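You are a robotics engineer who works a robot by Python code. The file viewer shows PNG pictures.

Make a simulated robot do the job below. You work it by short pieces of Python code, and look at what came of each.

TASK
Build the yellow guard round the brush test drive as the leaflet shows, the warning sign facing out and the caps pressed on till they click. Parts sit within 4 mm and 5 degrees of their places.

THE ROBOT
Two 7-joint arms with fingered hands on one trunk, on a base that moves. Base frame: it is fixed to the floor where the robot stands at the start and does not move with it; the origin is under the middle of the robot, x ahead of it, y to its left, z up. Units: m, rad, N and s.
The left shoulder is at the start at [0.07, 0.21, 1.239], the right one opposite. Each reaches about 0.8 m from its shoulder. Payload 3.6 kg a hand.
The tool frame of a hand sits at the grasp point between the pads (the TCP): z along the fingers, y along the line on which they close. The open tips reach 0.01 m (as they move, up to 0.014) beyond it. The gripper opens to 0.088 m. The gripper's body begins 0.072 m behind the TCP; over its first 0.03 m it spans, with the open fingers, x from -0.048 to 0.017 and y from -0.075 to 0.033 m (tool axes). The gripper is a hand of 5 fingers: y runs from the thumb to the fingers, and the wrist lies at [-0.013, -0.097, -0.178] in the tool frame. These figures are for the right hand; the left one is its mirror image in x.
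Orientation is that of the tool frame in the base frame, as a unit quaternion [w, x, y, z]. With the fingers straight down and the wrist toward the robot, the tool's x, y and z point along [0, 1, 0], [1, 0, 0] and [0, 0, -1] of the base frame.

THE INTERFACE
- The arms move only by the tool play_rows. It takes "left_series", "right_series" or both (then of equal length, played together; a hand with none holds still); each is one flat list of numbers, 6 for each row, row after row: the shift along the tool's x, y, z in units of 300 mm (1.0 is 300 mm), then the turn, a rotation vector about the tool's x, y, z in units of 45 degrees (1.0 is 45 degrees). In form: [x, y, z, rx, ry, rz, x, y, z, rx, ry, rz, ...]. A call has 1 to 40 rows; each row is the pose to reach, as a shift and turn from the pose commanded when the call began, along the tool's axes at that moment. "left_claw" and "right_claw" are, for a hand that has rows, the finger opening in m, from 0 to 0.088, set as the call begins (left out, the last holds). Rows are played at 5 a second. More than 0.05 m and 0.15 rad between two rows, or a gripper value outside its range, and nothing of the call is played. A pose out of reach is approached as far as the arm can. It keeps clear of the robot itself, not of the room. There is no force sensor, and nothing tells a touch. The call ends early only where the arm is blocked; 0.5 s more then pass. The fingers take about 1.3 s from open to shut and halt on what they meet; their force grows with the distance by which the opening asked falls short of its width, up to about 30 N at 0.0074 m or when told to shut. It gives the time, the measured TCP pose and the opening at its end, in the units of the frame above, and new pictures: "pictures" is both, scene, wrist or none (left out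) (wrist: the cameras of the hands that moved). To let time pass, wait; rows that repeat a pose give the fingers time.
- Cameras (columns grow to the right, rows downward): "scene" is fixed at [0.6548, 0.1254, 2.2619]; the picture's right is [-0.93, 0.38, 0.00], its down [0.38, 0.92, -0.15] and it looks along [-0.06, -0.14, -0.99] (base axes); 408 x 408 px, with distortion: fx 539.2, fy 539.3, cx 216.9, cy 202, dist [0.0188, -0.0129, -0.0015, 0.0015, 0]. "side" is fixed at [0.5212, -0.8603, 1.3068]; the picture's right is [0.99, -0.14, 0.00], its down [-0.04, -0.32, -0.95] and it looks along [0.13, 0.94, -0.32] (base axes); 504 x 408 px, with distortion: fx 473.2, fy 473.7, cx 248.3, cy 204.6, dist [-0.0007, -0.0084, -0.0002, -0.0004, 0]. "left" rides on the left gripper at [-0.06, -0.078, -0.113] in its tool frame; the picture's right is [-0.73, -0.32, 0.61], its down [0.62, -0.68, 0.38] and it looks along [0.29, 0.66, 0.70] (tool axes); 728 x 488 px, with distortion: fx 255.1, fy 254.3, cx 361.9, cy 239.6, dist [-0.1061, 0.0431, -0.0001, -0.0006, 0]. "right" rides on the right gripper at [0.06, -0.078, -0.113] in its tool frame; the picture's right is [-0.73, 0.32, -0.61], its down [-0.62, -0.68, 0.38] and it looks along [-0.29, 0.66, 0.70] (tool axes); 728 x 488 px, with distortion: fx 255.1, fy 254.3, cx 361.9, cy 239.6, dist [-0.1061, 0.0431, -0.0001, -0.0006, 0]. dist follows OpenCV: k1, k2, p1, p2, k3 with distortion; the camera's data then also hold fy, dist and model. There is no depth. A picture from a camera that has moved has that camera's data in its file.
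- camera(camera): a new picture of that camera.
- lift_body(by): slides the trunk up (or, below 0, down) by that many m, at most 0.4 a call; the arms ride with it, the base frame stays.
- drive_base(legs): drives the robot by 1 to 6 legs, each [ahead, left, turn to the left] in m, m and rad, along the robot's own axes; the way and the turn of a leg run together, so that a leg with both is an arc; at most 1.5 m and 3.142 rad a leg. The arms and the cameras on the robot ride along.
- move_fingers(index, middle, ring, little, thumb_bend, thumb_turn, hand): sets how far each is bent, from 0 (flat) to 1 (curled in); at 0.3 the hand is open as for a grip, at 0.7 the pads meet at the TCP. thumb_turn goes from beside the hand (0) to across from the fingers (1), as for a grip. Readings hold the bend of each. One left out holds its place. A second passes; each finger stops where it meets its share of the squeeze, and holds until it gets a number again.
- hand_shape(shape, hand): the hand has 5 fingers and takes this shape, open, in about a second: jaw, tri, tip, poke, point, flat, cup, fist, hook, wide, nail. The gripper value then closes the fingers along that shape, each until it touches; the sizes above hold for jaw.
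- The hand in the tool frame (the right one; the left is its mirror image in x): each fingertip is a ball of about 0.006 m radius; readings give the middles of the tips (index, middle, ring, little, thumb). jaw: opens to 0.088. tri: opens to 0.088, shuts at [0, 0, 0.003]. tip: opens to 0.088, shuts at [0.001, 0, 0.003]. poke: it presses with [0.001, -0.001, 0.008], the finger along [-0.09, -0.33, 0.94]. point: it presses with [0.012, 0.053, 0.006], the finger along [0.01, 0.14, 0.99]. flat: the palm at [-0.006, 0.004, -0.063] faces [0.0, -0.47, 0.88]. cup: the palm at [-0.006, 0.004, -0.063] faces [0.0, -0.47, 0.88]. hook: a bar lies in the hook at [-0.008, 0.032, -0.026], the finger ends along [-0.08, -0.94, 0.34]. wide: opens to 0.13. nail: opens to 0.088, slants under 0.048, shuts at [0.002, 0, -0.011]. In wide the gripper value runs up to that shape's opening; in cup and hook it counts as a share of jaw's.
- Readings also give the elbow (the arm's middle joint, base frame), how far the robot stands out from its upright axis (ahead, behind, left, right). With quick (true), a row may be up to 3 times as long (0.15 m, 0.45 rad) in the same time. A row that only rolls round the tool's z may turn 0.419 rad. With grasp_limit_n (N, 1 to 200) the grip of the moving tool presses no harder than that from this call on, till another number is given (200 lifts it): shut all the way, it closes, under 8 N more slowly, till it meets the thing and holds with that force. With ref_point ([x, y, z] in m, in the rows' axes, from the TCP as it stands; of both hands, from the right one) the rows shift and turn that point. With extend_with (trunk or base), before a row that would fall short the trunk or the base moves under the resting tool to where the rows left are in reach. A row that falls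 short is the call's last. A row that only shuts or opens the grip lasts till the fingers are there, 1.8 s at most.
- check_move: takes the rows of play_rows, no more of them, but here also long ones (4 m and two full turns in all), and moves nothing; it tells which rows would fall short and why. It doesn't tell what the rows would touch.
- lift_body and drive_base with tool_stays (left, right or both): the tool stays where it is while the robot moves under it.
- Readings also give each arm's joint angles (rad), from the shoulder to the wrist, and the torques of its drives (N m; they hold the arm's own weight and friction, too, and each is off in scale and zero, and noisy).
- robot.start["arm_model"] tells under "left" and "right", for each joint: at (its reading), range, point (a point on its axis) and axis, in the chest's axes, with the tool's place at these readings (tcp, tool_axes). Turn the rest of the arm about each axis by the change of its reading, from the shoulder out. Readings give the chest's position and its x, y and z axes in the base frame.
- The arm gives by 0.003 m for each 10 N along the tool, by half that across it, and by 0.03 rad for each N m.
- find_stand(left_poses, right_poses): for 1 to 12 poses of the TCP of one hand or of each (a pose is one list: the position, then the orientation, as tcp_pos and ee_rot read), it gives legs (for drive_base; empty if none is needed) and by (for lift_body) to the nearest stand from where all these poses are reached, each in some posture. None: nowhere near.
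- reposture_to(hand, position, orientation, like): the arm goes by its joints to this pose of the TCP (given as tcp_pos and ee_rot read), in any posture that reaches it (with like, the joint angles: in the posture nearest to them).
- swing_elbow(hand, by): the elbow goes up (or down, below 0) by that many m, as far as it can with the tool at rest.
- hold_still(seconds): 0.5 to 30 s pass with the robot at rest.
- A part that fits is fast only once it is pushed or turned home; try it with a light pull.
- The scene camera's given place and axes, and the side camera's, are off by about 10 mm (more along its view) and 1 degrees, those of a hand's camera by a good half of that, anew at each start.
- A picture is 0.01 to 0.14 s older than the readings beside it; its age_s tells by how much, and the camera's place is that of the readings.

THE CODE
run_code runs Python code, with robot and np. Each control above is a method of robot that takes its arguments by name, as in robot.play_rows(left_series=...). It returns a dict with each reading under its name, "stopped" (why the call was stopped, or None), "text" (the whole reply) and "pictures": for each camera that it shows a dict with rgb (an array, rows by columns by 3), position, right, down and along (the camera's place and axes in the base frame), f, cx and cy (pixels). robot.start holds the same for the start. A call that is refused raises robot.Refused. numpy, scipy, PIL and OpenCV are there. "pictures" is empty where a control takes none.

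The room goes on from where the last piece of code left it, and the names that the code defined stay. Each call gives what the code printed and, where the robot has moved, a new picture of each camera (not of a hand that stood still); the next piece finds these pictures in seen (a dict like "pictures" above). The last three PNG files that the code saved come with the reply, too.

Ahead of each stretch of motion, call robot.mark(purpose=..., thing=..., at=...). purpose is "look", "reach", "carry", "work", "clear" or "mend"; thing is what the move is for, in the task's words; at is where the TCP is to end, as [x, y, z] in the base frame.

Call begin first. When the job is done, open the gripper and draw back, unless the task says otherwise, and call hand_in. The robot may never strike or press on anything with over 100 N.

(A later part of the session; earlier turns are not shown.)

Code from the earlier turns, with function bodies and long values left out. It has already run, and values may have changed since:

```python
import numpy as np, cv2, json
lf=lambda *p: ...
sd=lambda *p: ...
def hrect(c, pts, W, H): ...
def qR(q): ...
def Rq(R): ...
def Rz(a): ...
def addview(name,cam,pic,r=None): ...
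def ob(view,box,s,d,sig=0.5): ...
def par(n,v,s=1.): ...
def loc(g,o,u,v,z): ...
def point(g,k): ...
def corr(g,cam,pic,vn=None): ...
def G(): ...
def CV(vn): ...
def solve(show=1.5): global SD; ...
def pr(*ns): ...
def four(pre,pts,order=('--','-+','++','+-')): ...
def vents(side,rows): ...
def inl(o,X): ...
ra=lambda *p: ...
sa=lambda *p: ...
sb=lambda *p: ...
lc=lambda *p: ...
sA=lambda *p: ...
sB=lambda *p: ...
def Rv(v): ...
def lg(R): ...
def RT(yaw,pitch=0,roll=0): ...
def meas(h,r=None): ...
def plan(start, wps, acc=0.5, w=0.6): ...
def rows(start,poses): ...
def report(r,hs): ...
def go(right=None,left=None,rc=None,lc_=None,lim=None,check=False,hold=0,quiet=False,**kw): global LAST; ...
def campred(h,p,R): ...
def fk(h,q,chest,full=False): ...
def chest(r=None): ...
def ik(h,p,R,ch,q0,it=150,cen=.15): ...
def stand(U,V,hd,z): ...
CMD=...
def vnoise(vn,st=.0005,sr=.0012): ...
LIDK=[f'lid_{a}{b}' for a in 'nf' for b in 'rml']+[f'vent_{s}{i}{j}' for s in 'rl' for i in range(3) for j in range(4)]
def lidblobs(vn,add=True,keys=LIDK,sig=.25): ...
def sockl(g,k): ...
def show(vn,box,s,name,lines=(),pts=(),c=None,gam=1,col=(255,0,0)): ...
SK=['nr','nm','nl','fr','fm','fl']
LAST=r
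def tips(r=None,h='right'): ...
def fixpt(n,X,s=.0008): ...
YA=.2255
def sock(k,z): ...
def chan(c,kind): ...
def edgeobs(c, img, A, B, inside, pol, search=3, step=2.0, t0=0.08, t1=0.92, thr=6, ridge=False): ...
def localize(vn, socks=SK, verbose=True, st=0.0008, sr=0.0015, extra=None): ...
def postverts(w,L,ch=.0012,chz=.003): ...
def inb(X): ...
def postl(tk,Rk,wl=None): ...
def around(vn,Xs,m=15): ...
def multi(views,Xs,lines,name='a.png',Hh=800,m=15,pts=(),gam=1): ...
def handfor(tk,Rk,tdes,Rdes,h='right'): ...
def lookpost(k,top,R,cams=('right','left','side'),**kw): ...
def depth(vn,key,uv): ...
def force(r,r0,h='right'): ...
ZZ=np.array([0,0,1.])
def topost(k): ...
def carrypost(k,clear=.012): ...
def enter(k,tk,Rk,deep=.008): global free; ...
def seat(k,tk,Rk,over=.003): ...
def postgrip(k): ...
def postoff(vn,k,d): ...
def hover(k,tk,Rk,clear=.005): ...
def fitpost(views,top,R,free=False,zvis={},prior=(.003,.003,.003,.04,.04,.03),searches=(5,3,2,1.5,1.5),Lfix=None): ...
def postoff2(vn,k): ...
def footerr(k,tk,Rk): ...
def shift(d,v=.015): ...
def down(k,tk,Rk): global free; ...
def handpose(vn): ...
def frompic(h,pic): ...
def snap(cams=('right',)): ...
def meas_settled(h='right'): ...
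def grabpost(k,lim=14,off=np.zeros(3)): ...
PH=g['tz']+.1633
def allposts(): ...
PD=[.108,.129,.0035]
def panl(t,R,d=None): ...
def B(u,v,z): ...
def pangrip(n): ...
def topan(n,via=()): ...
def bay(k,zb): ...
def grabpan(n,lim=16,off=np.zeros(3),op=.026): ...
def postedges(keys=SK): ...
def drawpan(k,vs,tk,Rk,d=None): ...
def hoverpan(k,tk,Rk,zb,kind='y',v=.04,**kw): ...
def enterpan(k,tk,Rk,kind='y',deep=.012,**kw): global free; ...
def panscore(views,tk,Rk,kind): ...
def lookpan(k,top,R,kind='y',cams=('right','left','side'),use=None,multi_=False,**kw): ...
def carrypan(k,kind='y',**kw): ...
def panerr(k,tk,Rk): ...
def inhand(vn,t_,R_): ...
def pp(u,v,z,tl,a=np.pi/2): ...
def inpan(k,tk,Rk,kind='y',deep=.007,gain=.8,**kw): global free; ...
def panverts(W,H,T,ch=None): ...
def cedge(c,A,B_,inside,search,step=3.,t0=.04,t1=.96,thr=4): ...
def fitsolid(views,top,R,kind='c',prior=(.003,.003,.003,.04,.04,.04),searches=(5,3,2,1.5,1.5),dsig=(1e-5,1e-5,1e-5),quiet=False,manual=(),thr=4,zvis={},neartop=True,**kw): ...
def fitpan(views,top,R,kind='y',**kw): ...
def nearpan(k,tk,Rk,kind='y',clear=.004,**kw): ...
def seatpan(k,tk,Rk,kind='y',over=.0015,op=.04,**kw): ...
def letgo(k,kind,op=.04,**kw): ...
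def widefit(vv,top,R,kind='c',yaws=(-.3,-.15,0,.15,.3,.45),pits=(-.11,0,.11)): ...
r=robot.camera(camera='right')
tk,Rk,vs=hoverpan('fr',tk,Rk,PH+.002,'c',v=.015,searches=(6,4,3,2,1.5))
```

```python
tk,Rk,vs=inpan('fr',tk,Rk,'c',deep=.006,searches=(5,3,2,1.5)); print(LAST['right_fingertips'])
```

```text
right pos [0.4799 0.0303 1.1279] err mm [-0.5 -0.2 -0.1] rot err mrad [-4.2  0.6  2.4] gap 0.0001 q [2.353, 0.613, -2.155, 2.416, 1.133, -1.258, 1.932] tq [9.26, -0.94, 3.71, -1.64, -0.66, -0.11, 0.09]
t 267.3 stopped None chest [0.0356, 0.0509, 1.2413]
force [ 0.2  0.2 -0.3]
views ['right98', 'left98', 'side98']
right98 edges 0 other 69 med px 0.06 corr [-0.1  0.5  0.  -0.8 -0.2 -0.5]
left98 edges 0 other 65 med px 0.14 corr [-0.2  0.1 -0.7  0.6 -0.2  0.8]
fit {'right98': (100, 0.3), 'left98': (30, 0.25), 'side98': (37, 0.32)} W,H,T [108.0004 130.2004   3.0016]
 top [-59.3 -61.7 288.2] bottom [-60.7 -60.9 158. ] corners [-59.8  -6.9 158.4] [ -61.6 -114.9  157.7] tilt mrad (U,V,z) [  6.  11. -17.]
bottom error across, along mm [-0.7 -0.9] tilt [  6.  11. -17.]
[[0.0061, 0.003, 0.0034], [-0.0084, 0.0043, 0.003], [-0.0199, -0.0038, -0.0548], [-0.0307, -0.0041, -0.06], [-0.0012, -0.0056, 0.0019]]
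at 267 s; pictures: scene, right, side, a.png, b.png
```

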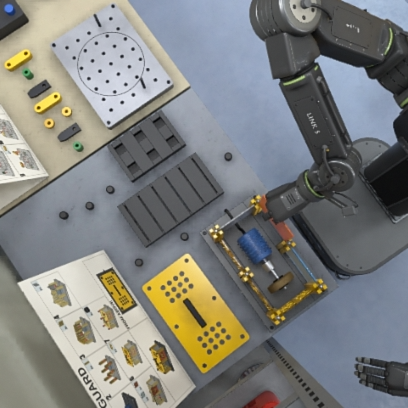

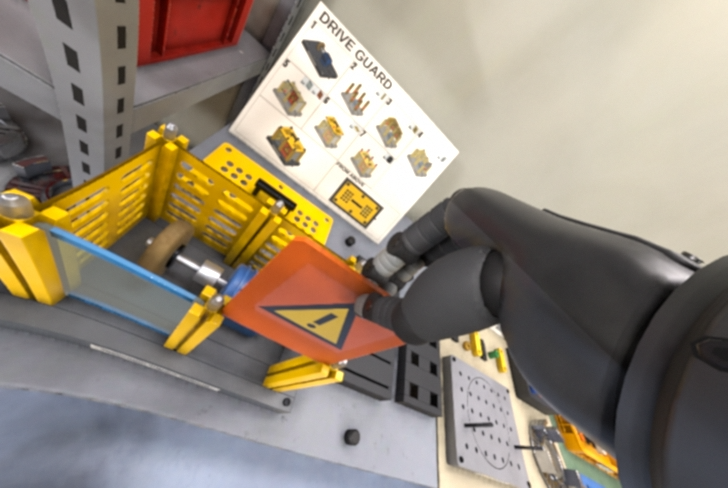

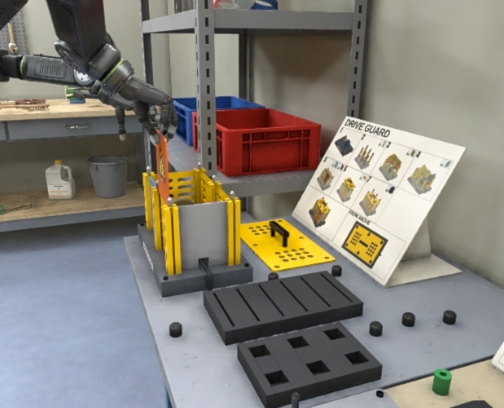

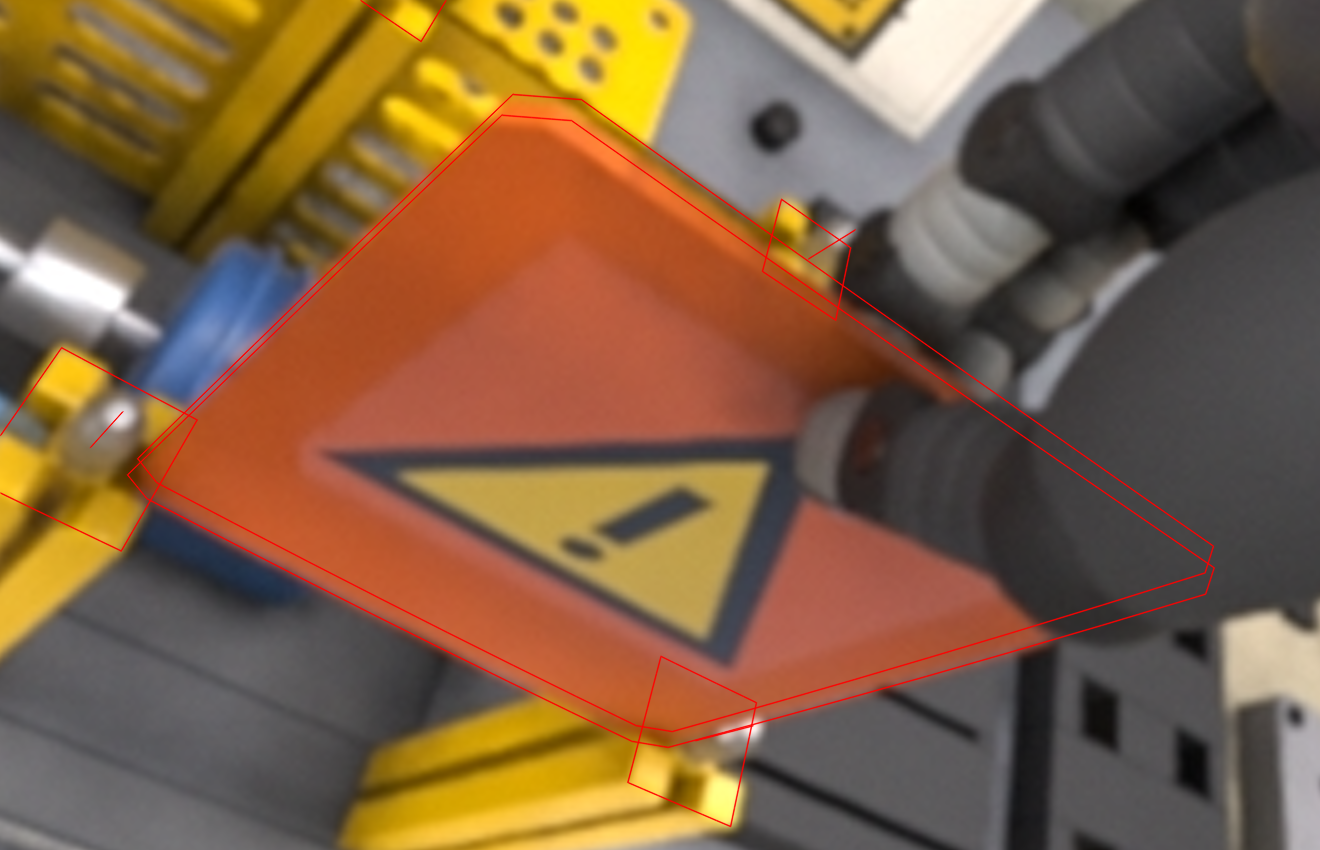

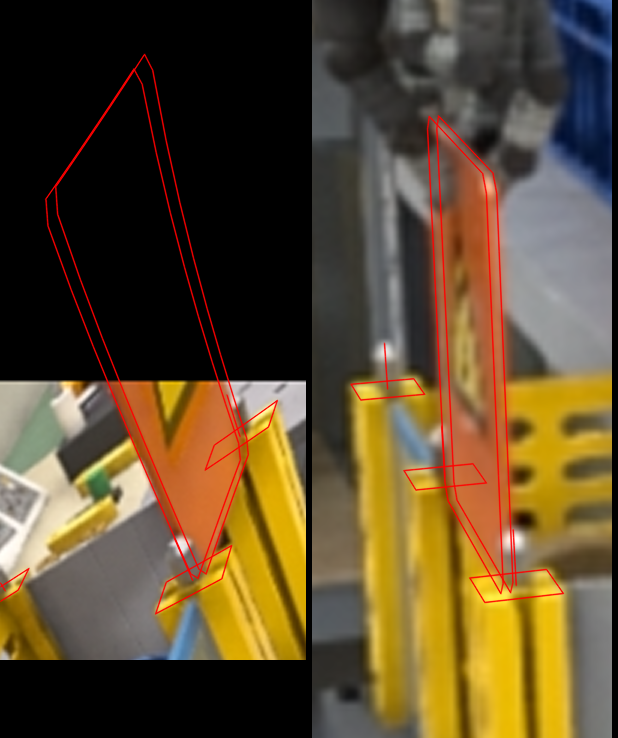

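```python
tk,Rk,d=fitpan(vs,B(-.060,-.0605,.286),bay('fr',0)[1],'c',searches=(2,1.5,1.5))
b_=inb(tk+Rk@[0,0,-PD[1]])
if abs(b_[0]+60)<2 and abs(b_[1]+60)<2:
    out=seatpan('fr',tk,Rk,'c')
    if out and (meas('right')[0]-CMD['right'][0])[2]<.003: out=letgo('fr','c',prior=(.001,.001,.003,.005,.005,.01),searches=(3,2,1.5))
```

```text
fit {'right98': (102, 0.31), 'left98': (36, 0.19), 'side98': (34, 0.29)} W,H,T [108.0007 130.2003   3.0018]
 top [-59.8 -61.5 287.2] bottom [-60.2 -61.1 157. ] corners [-59.4  -7.1 157.1] [ -61.  -115.   156.8] tilt mrad (U,V,z) [  3.   3. -15.]
right pos [0.4812 0.0328 1.0026] err mm [1.2 1.3 1.6] rot err mrad [-4.2  0.6  2.4] gap 0.0001 q [2.014, 0.49, -2.332, 2.388, 0.688, -1.312, 2.215] tq [9.65, -0.36, 2.97, -0.11, -0.29, -0.09, 0.08]
t 270.9 stopped None chest [0.0355, 0.0509, 1.2412]
force [-4.4 -1.3  2.5] dz [1.2 1.3 1.6]
views ['right99']
right99 edges 0 other 74 med px 0.23 corr [ 0.2  0.7 -1.2  0.5  0.5 -1.3]
right pos [0.4806 0.0317 1.0022] err mm [0.6 0.2 1.2] rot err mrad [-4.2  0.6  2.4] gap 0.0402 q [2.012, 0.49, -2.332, 2.388, 0.686, -1.312, 2.217] tq [10.82, -0.6, 3.57, 0.01, -0.39, -0.23, 0.11]
t 272.9 stopped None chest [0.0356, 0.0509, 1.2411]
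views ['right100', 'left100', 'side100']
right100 edges 0 other 64 med px 0.17 corr [-0.3  0.4 -1.   0.5  0.3 -0.9]
left100 edges 0 other 60 med px 0.13 corr [-0.2  0.1 -0.7  0.6 -0.2  0.8]
fit {'right100': (87, 0.19), 'left100': (62, 0.19), 'side100': (21, 0.67)} W,H,T [107.9992 130.2005   2.9989]
 top [-57.9 -59.7 159.7] bottom [-59.2 -58.8  29.5] corners [-59.4  -4.8  29.9] [ -58.9 -112.8   29.1] tilt mrad (U,V,z) [ 8. 10.  4.]
at 273 s; pictures: scene, right, side, c.png, a.png, b.png
```

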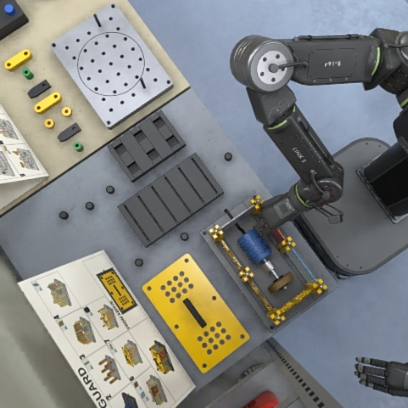

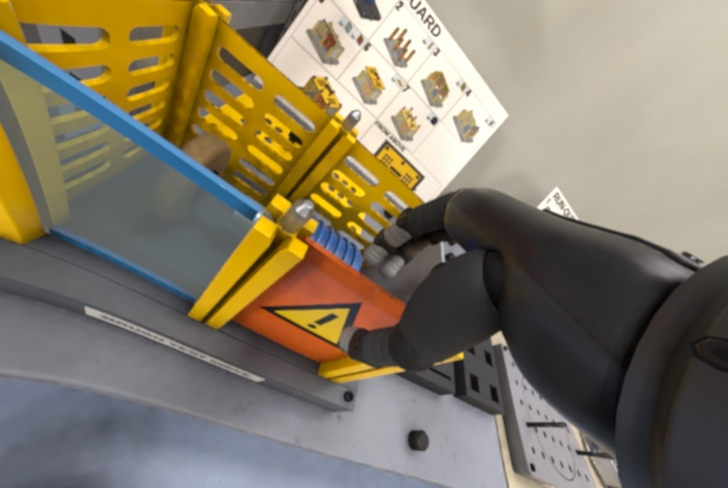

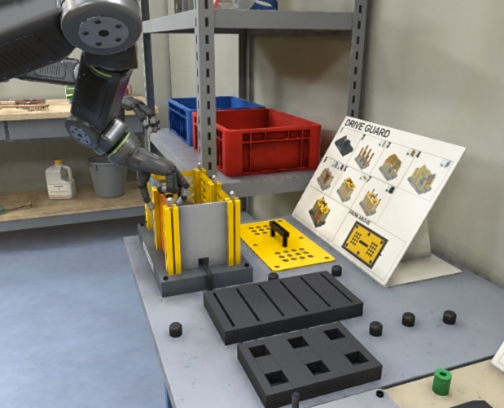

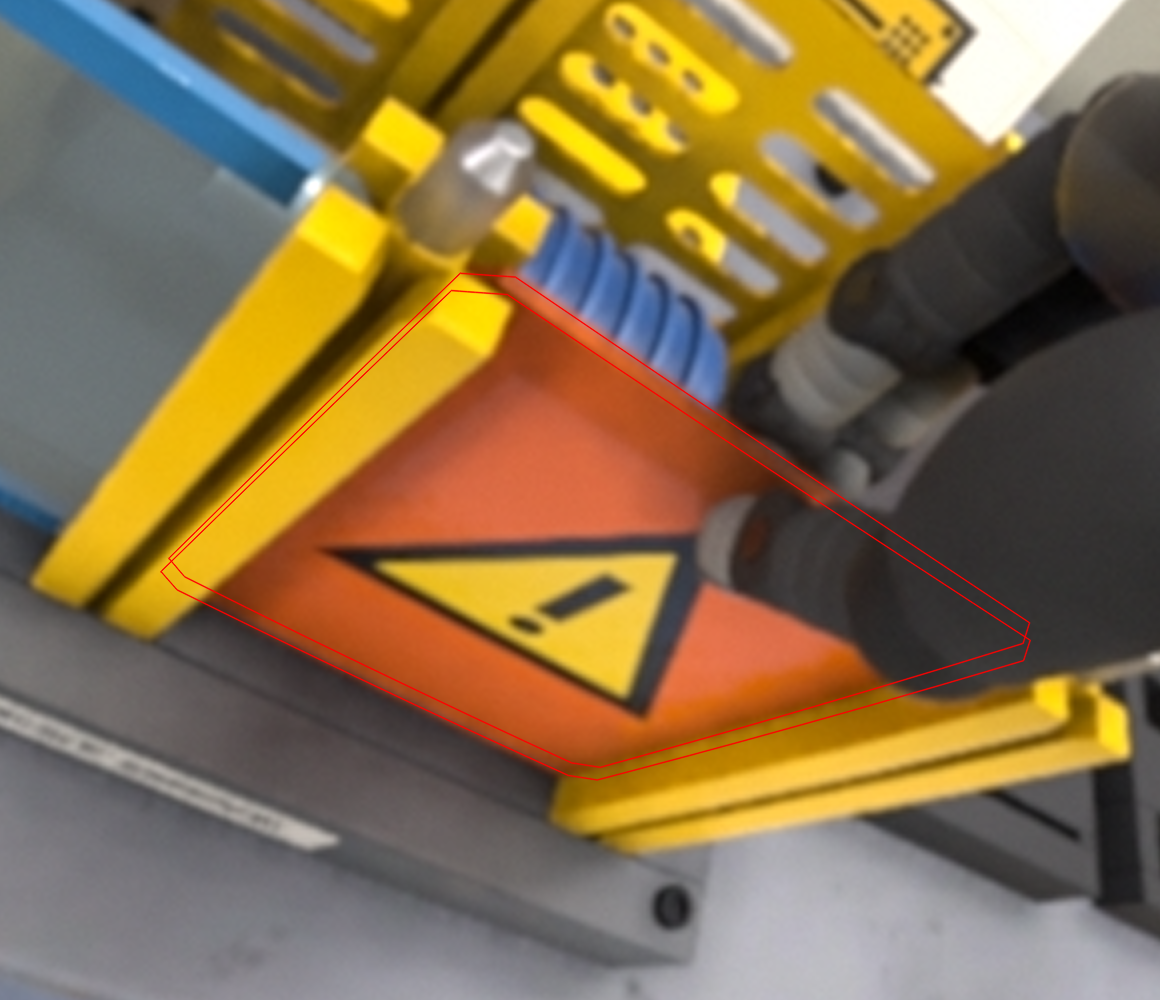

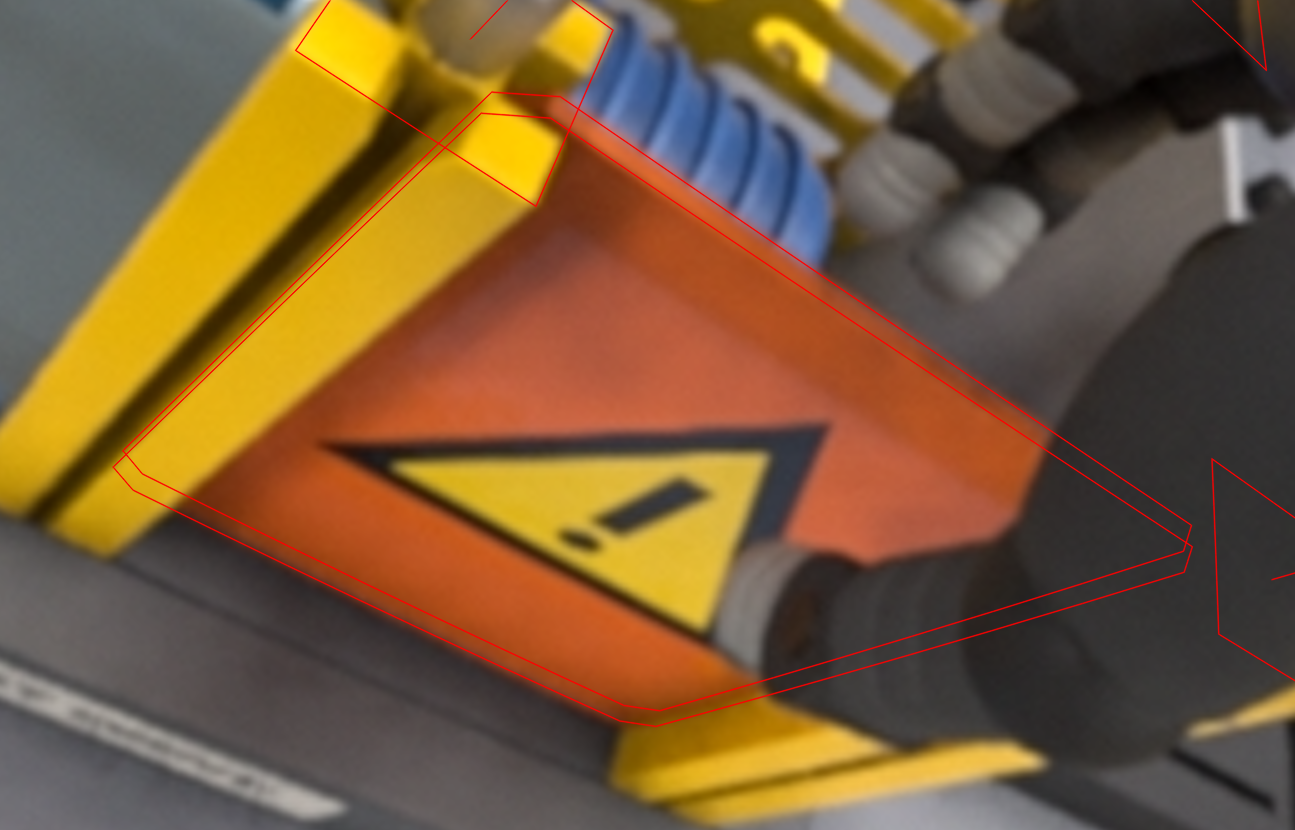

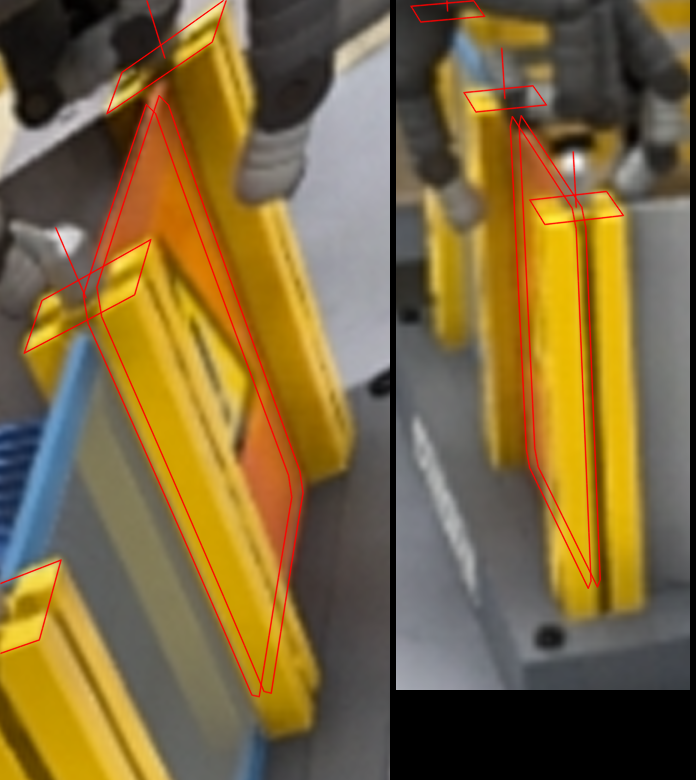

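```python
print(LIDK)
g=G(); print({k:round(float(g[k]),4) for k in g if k[0] in 'lhv' and not k.startswith('left')})
def L_(u,v,z): return loc(g,'l',u,v,g['tz']+z)
def boxl(u0,u1,v0,v1,z0,z1,f):
    P=[f(u,v,z) for z in(z0,z1) for u,v in((u0,v0),(u1,v0),(u1,v1),(u0,v1))]
    return [[P[i] for i in(0,1,2,3,0)],[P[i] for i in(4,5,6,7,4)]]+[[P[i],P[i+4]] for i in range(4)]
HL=boxl(-.006,.006,-.04,.04,.03,.04,L_)
multi(['right69','right70','right79','side100'],[L_(0,.05,.05),L_(0,-.05,0),L_(0,.05,0),L_(0,-.05,.05)],HL,'a.png',Hh=520,m=10,gam=.5)
multi(['right69','right70','right79','side100'],[L_(0,.05,.05),L_(0,-.05,0),L_(0,.05,0),L_(0,-.05,.05)],[],'b.png',Hh=520,m=10,gam=.5)
```

```text
['lid_nr', 'lid_nm', 'lid_nl', 'lid_fr', 'lid_fm', 'lid_fl', 'vent_r00', 'vent_r01', 'vent_r02', 'vent_r03', 'vent_r10', 'vent_r11', 'vent_r12', 'vent_r13', 'vent_r20', 'vent_r21', 'vent_r22', 'vent_r23', 'vent_l00', 'vent_l01', 'vent_l02', 'vent_l03', 'vent_l10', 'vent_l11', 'vent_l12', 'vent_l13', 'vent_l20', 'vent_l21', 'vent_l22', 'vent_l23']
{'lx': 0.7319, 'ly': 0.1557, 'la': 0.245, 'lz': 0.8543, 'vu': 0.02, 'vv': 0.02, 'v0': 0.06}
at 273 s; pictures: a.png, b.png
```

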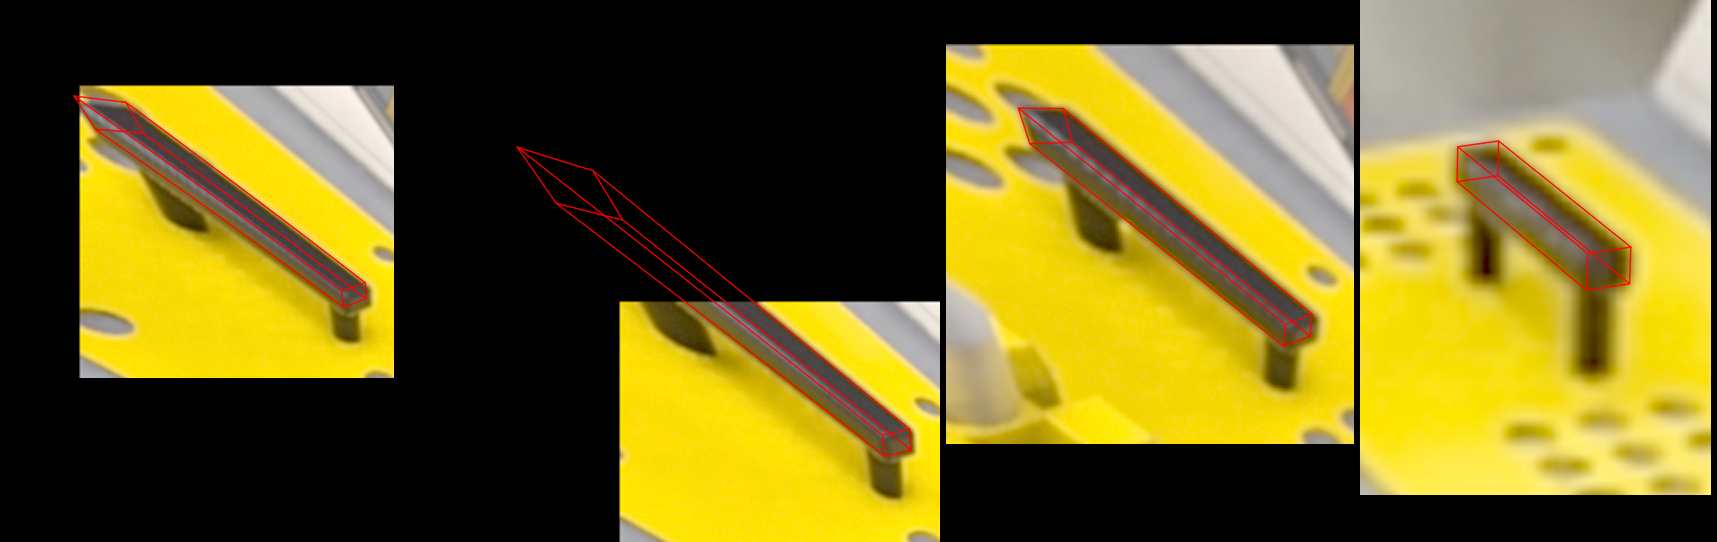

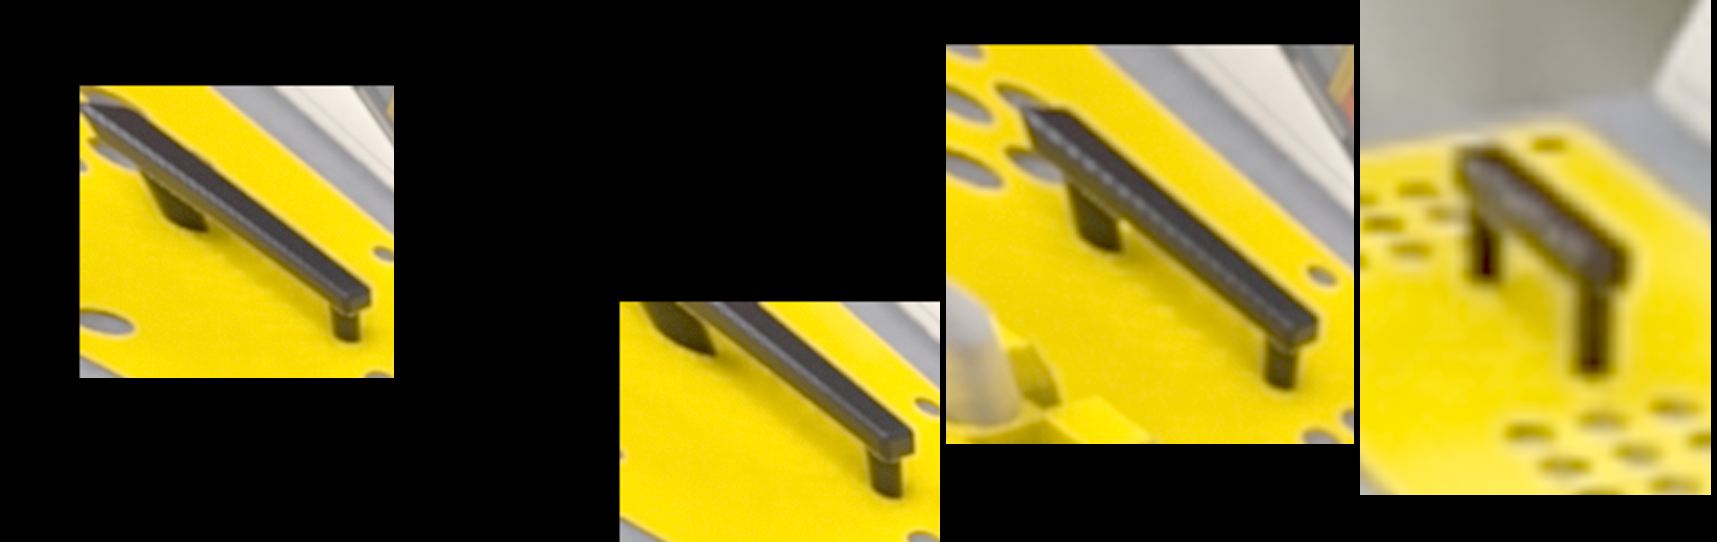

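```python
q70=[1.751, 0.909, -2.126, 1.513, 1.203, -0.649, 0.845]; ch70=(np.array([0.037,0.0499,1.2424]),chest()[1])
T_,R_,pts,axs=fk('right',q70,ch70,True)
def circ(X,r,n):
    n=n/np.linalg.norm(n); a=np.cross(n,[0,0,1.]); a/=np.linalg.norm(a); b=np.cross(n,a); return [X+r*(np.cos(t)*a+np.sin(t)*b) for t in np.linspace(0,2*np.pi,25)]
c=CV('side70'); sph=lambda X,r:circ(X,r,X-c['position'])
el,wr=pts[3],pts[5]
show('side70',(0,0,380,280),4,'a.png',lines=[[el,wr,T_]]+[sph(el+(wr-el)*t,.045) for t in(0,.25,.5,.75,1)]+[sph(T_+R_@[.06,-.078,-.113],.02)],gam=.7)
print(inb(el),inb(wr),np.linalg.norm(el-wr),R_.T@(wr-T_))
print(LAST['text'])
for i in range(1,7): print(i,inb(point(g,f'cap_{i}')))
print(inl('b',chest()[0]),lg(chest()[1])[2]-YA)
```

```text
[-224.1 -388.5  413.9] [  25.  -281.7  303.8] 0.2925629195724415 [-0.0127 -0.0969 -0.1779]
clock: 272.9
left_tcp_pos: [0.4016, 0.4026, 1.07]
left_ee_rot: [0.131, 0.864, 0.48, 0.072]
left_finger_gap: 0.0877
left_shape: jaw
left_bend: [0.3, 0.3, 0.3, 0.3, 0.3, 0.97]
left_fingertips: [[-0.0042, 0.0489, 0.002], [0.0091, 0.0494, 0.0025], [0.0228, 0.0498, -0.0011], [0.0357, 0.0478, -0.0163], [-0.0002, -0.0503, 0.0014]]
left_joint angles: [1.559, 1.665, -1.667, 2.244, 1.761, -0.56, -0.319]
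left_joint torques: [4.64, -0.51, 5.6, 0.44, 0.07, 0.58, -0.01]
left_elbow: [0.0036, 0.5696, 1.2425]
right_tcp_pos: [0.4806, 0.0317, 1.0022]
right_ee_rot: [0.051, 0.663, 0.745, 0.046]
right_finger_gap: 0.0402
right_shape: tri
right_bend: [0.51, 0.52, 0.95, 0.97, 0.51, 1.0]
right_fingertips: [[0.0072, 0.0251, 0.0039], [-0.0072, 0.026, 0.0033], [-0.0213, -0.006, -0.0463], [-0.0297, -0.0065, -0.0518], [-0.0002, -0.0275, 0.002]]
right_joint angles: [2.012, 0.49, -2.332, 2.388, 0.686, -1.312, 2.217]
right_joint torques: [10.82, -0.6, 3.57, 0.01, -0.39, -0.23, 0.11]
right_elbow: [0.4274, -0.2159, 1.3435]
right joints allow a turn about the tool's z of: [1.222, -1.047]
trunk travel left (down, up): [-0.778, 0.162]
robot x, y, heading: [0.0311, 0.0482, 0.194]
stands out: [0.492, 0.267, 0.585, 0.408]
chest position: [0.0356, 0.0509, 1.2411]
chest axes: [[0.9812, 0.1928, -0.002], [-0.1928, 0.9812, -0.001], [0.0018, 0.0014, 1.0]]
1 [ -91.5 -277.    14.1]
2 [ 126.4 -169.9   14.1]
3 [ 261.2 -184.2   14.1]
4 [ 214.9 -386.3   14.1]
5 [ 282.6 -381.9   14.1]
6 [ 351.6 -400.8   14.1]
[-0.4859  0.0577  0.3895] -0.031477848359243665
at 273 s; pictures: a.png
```

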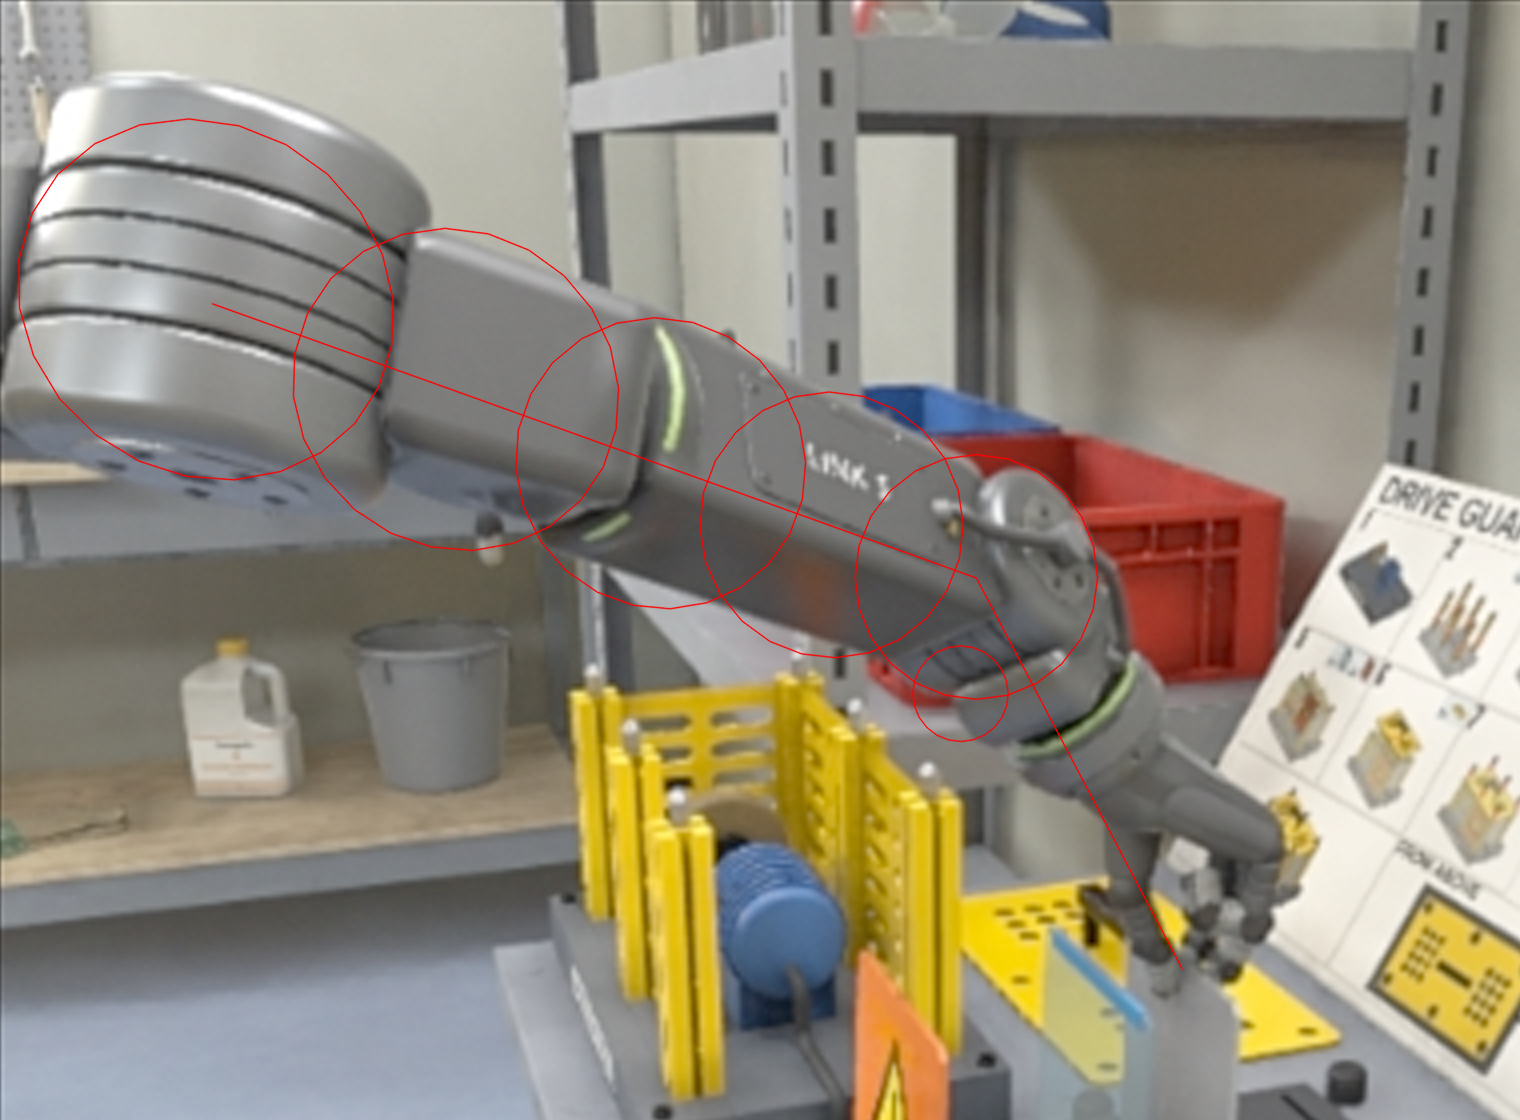

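```python
def boxd(X,lo,hi): X=np.atleast_2d(X); return np.linalg.norm(np.maximum(np.maximum(lo-X,X-hi),0),axis=1)
OBST={'guard':([-.075,-.135,0],[.075,.135,.183]),'prack':([-.025,-.335,0],[.225,-.205,.025]),'shelf':([.085,.233,-1],[.5,.7,2])}
def clear(q,ch,h='right'):
    T_,R_,pts,axs=fk(h,q,ch,True); el,wr=pts[3],pts[5]
    P=[(el+(wr-el)*t,.045) for t in np.linspace(0,1,12)]+[(el,.07),(T_+R_@[.06,-.078,-.113],.028),(T_+R_@[-.013,-.06,-.115],.04),(T_+R_@[-.015,-.02,-.08],.04)]
    X=np.array([inl('b',p) for p,_ in P]); rr=np.array([r for _,r in P])
    d=boxd(X,*map(np.array,OBST['guard']))-rr; return round(d.min()*1e3),int(d.argmin())
print(inl('b',B(0,0,0.1)))
SEED=[1.6,.7,-1.7,1.4,1.2,-.8,.7]
def test(p,R,ch,seed=SEED):
    q,e,m,el=ik('right',p,R,ch,seed); return f'e {e*1e3:.1f} m {m:.2f} q4 {q[3]:.2f} clr {clear(q,ch)} el {inb(el).astype(int)}'
for st in [(-.486,.058,-.03,1.241),(-.44,.03,0,1.241),(-.40,0,0,1.241),(-.40,-.06,0,1.241),(-.40,0,0,1.30)]:
    ch=stand(*st); print(st)
    for pit in(-.15,0,.15):
        print('  lid',pit,test(B(.217,0,.035),RT(YA+.02,pit),ch,[1.75,.6,-2.1,1.2,1.3,-.6,.9]),'| place',test(B(0,0,.198),RT(YA,pit),ch,[2.1,.6,-2.1,2,1.2,-1,1.5]))
r=go(right=[(CMD['right'][0]+ZZ*.1,CMD['right'][1],.12,.03),(B(.217,0,.26),RT(YA+.02),.2,.03),(B(.217,0,.035),RT(YA+.02),.1)],check=True)
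```

```text
[0.  0.  0.1]
(-0.486, 0.058, -0.03, 1.241)
  lid -0.15 e 15.5 m 0.29 q4 0.32 clr (10, 9) el [-142  -66  303] | place e 0.0 m 0.33 q4 1.95 clr (57, 15) el [-161 -266  502]
  lid 0 e 0.0 m 0.41 q4 0.57 clr (-2, 10) el [-134 -136  290] | place e 0.0 m 0.30 q4 2.06 clr (55, 15) el [-162 -268  502]
  lid 0.15 e 0.0 m 0.52 q4 0.81 clr (-24, 10) el [-139 -171  275] | place e 0.0 m 0.24 q4 2.15 clr (51, 15) el [-161 -263  505]
(-0.44, 0.03, 0, 1.241)
  lid -0.15 e 0.0 m 0.45 q4 0.83 clr (20, 8) el [ -77 -183  304] | place e 0.0 m 0.32 q4 2.11 clr (57, 15) el [-110 -267  525]
  lid 0 e 0.0 m 0.47 q4 1.03 clr (0, 9) el [ -81 -210  293] | place e 0.0 m 0.28 q4 2.20 clr (55, 15) el [-112 -258  534]
  lid 0.15 e 0.0 m 0.47 q4 1.16 clr (-24, 10) el [ -90 -226  277] | place e 0.0 m 0.22 q4 2.28 clr (51, 15) el [-113 -238  545]
(-0.4, 0, 0, 1.241)
  lid -0.15 e 0.0 m 0.40 q4 1.06 clr (25, 8) el [ -34 -224  313] | place e 0.0 m 0.33 q4 2.18 clr (57, 15) el [ -72 -258  547]
  lid 0 e 0.0 m 0.39 q4 1.21 clr (4, 10) el [ -39 -242  302] | place e 0.0 m 0.25 q4 2.26 clr (55, 15) el [ -77 -239  559]
  lid 0.15 e 0.0 m 0.36 q4 1.32 clr (-22, 10) el [ -47 -255  284] | place e 0.0 m 0.18 q4 2.33 clr (51, 15) el [ -83 -211  570]
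(-0.4, -0.06, 0, 1.241)
  lid -0.15 e 0.0 m 0.34 q4 0.85 clr (23, 8) el [ -40 -223  305] | place e 0.0 m 0.32 q4 2.02 clr (57, 15) el [ -68 -258  546]
  lid 0 e 0.0 m 0.37 q4 1.03 clr (3, 9) el [ -40 -244  296] | place e 0.0 m 0.28 q4 2.10 clr (55, 15) el [ -75 -241  557]
  lid 0.15 e 0.0 m 0.34 q4 1.14 clr (-23, 10) el [ -45 -258  279] | place e 0.0 m 0.22 q4 2.16 clr (51, 15) el [ -85 -217  565]
(-0.4, 0, 0, 1.3)
  lid -0.15 e 0.0 m 0.46 q4 0.88 clr (26, 9) el [ -50 -204  325] | place e 0.0 m 0.30 q4 2.15 clr (57, 15) el [ -47 -249  558]
  lid 0 e 0.0 m 0.46 q4 1.05 clr (4, 10) el [ -57 -224  311] | place e 0.0 m 0.23 q4 2.23 clr (55, 15) el [ -49 -227  568]
  lid 0.15 e 0.0 m 0.44 q4 1.15 clr (-22, 10) el [ -69 -237  291] | place e 0.1 m 0.14 q4 2.28 clr (51, 15) el [ -53 -194  578]
24 rows every row is in reach
right fingertips at the last pose, as now bent (base frame): [[0.757, 0.165, 0.883], [0.76, 0.151, 0.884], [0.733, 0.13, 0.933], [0.734, 0.121, 0.939], [0.707, 0.145, 0.885]]
at 273 s; pictures: scene, side
```

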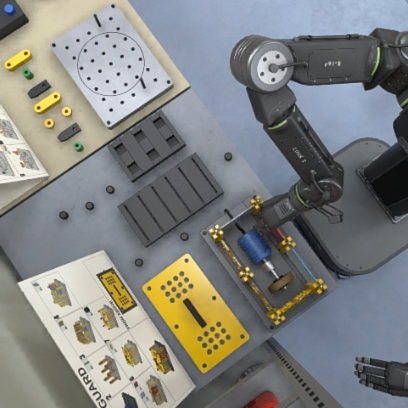

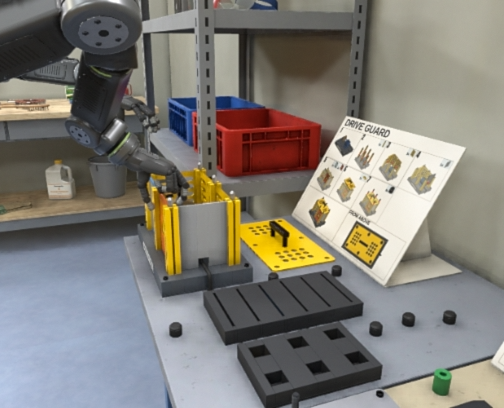

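```python
GP=[]
for u in(-.06,.06):
    for v in(-.12,0,.12):
        GP+=[[u,v,.181]]+[[u+a,v+b,z] for a in(-.012,.012) for b in(-.012,.012) for z in(.163,.13,.1,.06)]
    GP+=[[u,v,z] for v in np.linspace(-.12,.12,25) for z in(.161,.12,.08)]
for v in(-.12,.12): GP+=[[u,v,z] for u in np.linspace(-.06,.06,13) for z in(.161,.12,.08)]
GP=np.array(GP)
GL=np.array([[u,v,.167] for u in np.linspace(-.075,.075,11) for v in np.linspace(-.135,.135,19)]+[[0,v,.204] for v in np.linspace(-.04,.04,9)])
def clear(q,ch,h='right',lid=False):
    T_,R_,pts,axs=fk(h,q,ch,True); el,wr=pts[3],pts[5]
    P=[(el+(wr-el)*t,.045) for t in np.linspace(0,1,12)]+[(el,.07),(T_+R_@[.06,-.078,-.113],.028),(T_+R_@[-.013,-.06,-.115],.04),(T_+R_@[-.015,-.02,-.08],.04)]
    X=np.array([inl('b',p) for p,_ in P]); rr=np.array([r for _,r in P]); Q=np.r_[GP,GL] if lid else GP
    d=np.linalg.norm(X[:,None]-Q,axis=2).min(1)-rr; return round(d.min()*1e3),int(d.argmin())
CAPS={i:inl('b',point(g,f'cap_{i}')) for i in range(1,7)}
def best(p,ch,yaws,pit=0,lid=True):
    o=[]
    for y in yaws:
        bb=None
        for seed in([1.75,.8,-2.1,1.3,1.3,-.6,.9-1.3*y],[2.1,.6,-2.0,2.1,1.2+.5*y,-1,1.5-1.5*y]):
            q,e,m,el=ik('right',p,RT(YA+y,pit),ch,seed,it=80)
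            if e<.001 and(bb is None or m>bb[0]): bb=(m,clear(q,ch,lid=lid)[0],q[3])
        o.append(f'{y:+.1f}:'+('   --      ' if bb is None else f'm{bb[0]:.2f} c{min(bb[1],99):3d} '))
    return ' '.join(o)
for st in [(-.41,-.03,0,1.241),(-.40,-.08,0,1.20),(-.40,-.08,.1,1.20)]:
    ch=stand(*st); print(st)
    print(' lid   ',best(B(.217,0,.035),ch,[.02],0,False),best(B(.217,0,.035),ch,[.02],-.07,False),' place',best(B(0,0,.198),ch,[0],0,False))
    for i in range(1,7): print(' c',i,best(B(*CAPS[i][:2],.012),ch,[-.4,0,.4,.8,1.2,1.57]))
    for k in SK: print(' s',k,best(sock(k,PH+.015),ch,[-.4,0,.4,.8,1.2,1.57]))
```

```text
(-0.41, -0.03, 0, 1.241)
 lid    +0.0:m0.43 c 25  +0.0:m0.43 c 32   place +0.0:m0.29 c 66 
 c 1 -0.4:   --       +0.0:m0.06 c 99  +0.4:m0.13 c 99  +0.8:m0.23 c 99  +1.2:m0.34 c 99  +1.6:m0.45 c 99 
 c 2 -0.4:m0.21 c-20  +0.0:m0.40 c-23  +0.4:m0.68 c -6  +0.8:m0.85 c 28  +1.2:m0.72 c 47  +1.6:m0.46 c 51 
 c 3 -0.4:m0.44 c 40  +0.0:m0.66 c 62  +0.4:m0.84 c 70  +0.8:m0.67 c 85  +1.2:   --       +1.6:   --      
 c 4 -0.4:m0.62 c 99  +0.0:m0.85 c 99  +0.4:m0.85 c 99  +0.8:m0.51 c 99  +1.2:   --       +1.6:   --      
 c 5 -0.4:m0.69 c 99  +0.0:m0.60 c 99  +0.4:   --       +0.8:   --       +1.2:   --       +1.6:   --      
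 c 6 -0.4:   --       +0.0:   --       +0.4:   --       +0.8:   --       +1.2:   --       +1.6:   --      
 s nr -0.4:m0.00 c 41  +0.0:   --       +0.4:   --       +0.8:   --       +1.2:m0.08 c 41  +1.6:m0.22 c 41 
 s nm -0.4:m0.22 c 41  +0.0:m0.21 c 41  +0.4:m0.14 c 41  +0.8:m0.14 c 41  +1.2:m0.22 c 36  +1.6:m0.34 c 31 
 s nl -0.4:   --       +0.0:m0.08 c 41  +0.4:m0.25 c 41  +0.8:m0.41 c 41  +1.2:m0.51 c 41  +1.6:m0.58 c 41 
 s fr -0.4:m0.23 c 41  +0.0:m0.26 c 41  +0.4:m0.33 c 41  +0.8:m0.41 c 41  +1.2:m0.55 c 41  +1.6:m0.46 c 41 
 s fm -0.4:m0.23 c 25  +0.0:m0.29 c 28  +0.4:m0.38 c 32  +0.8:m0.53 c 39  +1.2:m0.63 c 41  +1.6:m0.54 c 41 
 s fl -0.4:m0.04 c 41  +0.0:m0.20 c 41  +0.4:m0.36 c 41  +0.8:m0.50 c 41  +1.2:m0.55 c 41  +1.6:m0.52 c 41 
(-0.4, -0.08, 0, 1.2)
 lid    +0.0:m0.36 c 20  +0.0:m0.34 c 26   place +0.0:m0.29 c 66 
 c 1 -0.4:   --       +0.0:   --       +0.4:   --       +0.8:m0.04 c 99  +1.2:m0.15 c 99  +1.6:m0.27 c 99 
 c 2 -0.4:m0.20 c-20  +0.0:m0.31 c-23  +0.4:m0.54 c -6  +0.8:m0.75 c 28  +1.2:m0.72 c 47  +1.6:m0.50 c 51 
 c 3 -0.4:m0.34 c 45  +0.0:m0.54 c 65  +0.4:m0.73 c 70  +0.8:m0.70 c 85  +1.2:m0.40 c 99  +1.6:   --      
 c 4 -0.4:m0.46 c 99  +0.0:m0.71 c 99  +0.4:m0.83 c 99  +0.8:m0.62 c 99  +1.2:m0.28 c 99  +1.6:   --      
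 c 5 -0.4:m0.56 c 99  +0.0:m0.76 c 99  +0.4:m0.73 c 99  +0.8:   --       +1.2:   --       +1.6:   --      
 c 6 -0.4:   --       +0.0:   --       +0.4:   --       +0.8:   --       +1.2:   --       +1.6:   --      
 s nr -0.4:m0.09 c 41  +0.0:   --       +0.4:   --       +0.8:   --       +1.2:m0.07 c 41  +1.6:m0.20 c 41 
 s nm -0.4:m0.14 c 41  +0.0:m0.28 c 41  +0.4:m0.24 c 41  +0.8:m0.23 c 41  +1.2:m0.29 c 36  +1.6:m0.40 c 31 
 s nl -0.4:   --       +0.0:   --       +0.4:m0.13 c 41  +0.8:m0.28 c 41  +1.2:m0.39 c 41  +1.6:m0.42 c 41 
 s fr -0.4:m0.25 c 41  +0.0:m0.29 c 41  +0.4:m0.35 c 41  +0.8:m0.41 c 41  +1.2:m0.53 c 41  +1.6:m0.47 c 41 
 s fm -0.4:m0.20 c 25  +0.0:m0.30 c 28  +0.4:m0.38 c 32  +0.8:m0.51 c 39  +1.2:m0.60 c 41  +1.6:m0.53 c 41 
 s fl -0.4:   --       +0.0:m0.07 c 41  +0.4:m0.23 c 41  +0.8:m0.35 c 41  +1.2:m0.40 c 41  +1.6:m0.37 c 41 
(-0.4, -0.08, 0.1, 1.2)
 lid    +0.0:m0.35 c 25  +0.0:m0.36 c 32   place +0.0:m0.29 c 66 
 c 1 -0.4:   --       +0.0:   --       +0.4:   --       +0.8:   --       +1.2:m0.10 c 99  +1.6:m0.21 c 99 
 c 2 -0.4:m0.17 c-20  +0.0:m0.28 c-23  +0.4:m0.53 c -6  +0.8:m0.70 c 28  +1.2:m0.76 c 47  +1.6:m0.54 c 51 
 c 3 -0.4:m0.32 c 47  +0.0:m0.52 c 66  +0.4:m0.73 c 70  +0.8:m0.74 c 85  +1.2:m0.48 c 99  +1.6:   --      
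 c 4 -0.4:m0.45 c 99  +0.0:m0.72 c 99  +0.4:m0.87 c 99  +0.8:m0.68 c 99  +1.2:m0.34 c 99  +1.6:   --      
 c 5 -0.4:m0.54 c 99  +0.0:m0.77 c 99  +0.4:m0.79 c 99  +0.8:m0.48 c 99  +1.2:   --       +1.6:   --      
 c 6 -0.4:m0.32 c 99  +0.0:   --       +0.4:   --       +0.8:   --       +1.2:   --       +1.6:   --      
 s nr -0.4:m0.02 c 41  +0.0:   --       +0.4:   --       +0.8:   --       +1.2:   --       +1.6:m0.12 c 41 
 s nm -0.4:m0.20 c 41  +0.0:m0.27 c 41  +0.4:m0.17 c 41  +0.8:m0.15 c 41  +1.2:m0.21 c 36  +1.6:m0.31 c 31 
 s nl -0.4:   --       +0.0:m0.05 c 41  +0.4:m0.20 c 41  +0.8:m0.37 c 41  +1.2:m0.50 c 41  +1.6:m0.54 c 41 
 s fr -0.4:m0.24 c 41  +0.0:m0.26 c 41  +0.4:m0.26 c 41  +0.8:m0.32 c 41  +1.2:m0.44 c 41  +1.6:m0.48 c 41 
 s fm -0.4:m0.21 c 25  +0.0:m0.29 c 28  +0.4:m0.36 c 32  +0.8:m0.48 c 39  +1.2:m0.59 c 41  +1.6:m0.55 c 41 
 s fl -0.4:m0.00 c 41  +0.0:m0.16 c 41  +0.4:m0.33 c 41  +0.8:m0.46 c 41  +1.2:m0.53 c 41  +1.6:m0.52 c 41
at 273 s; pictures: none, as the robot has not moved
```

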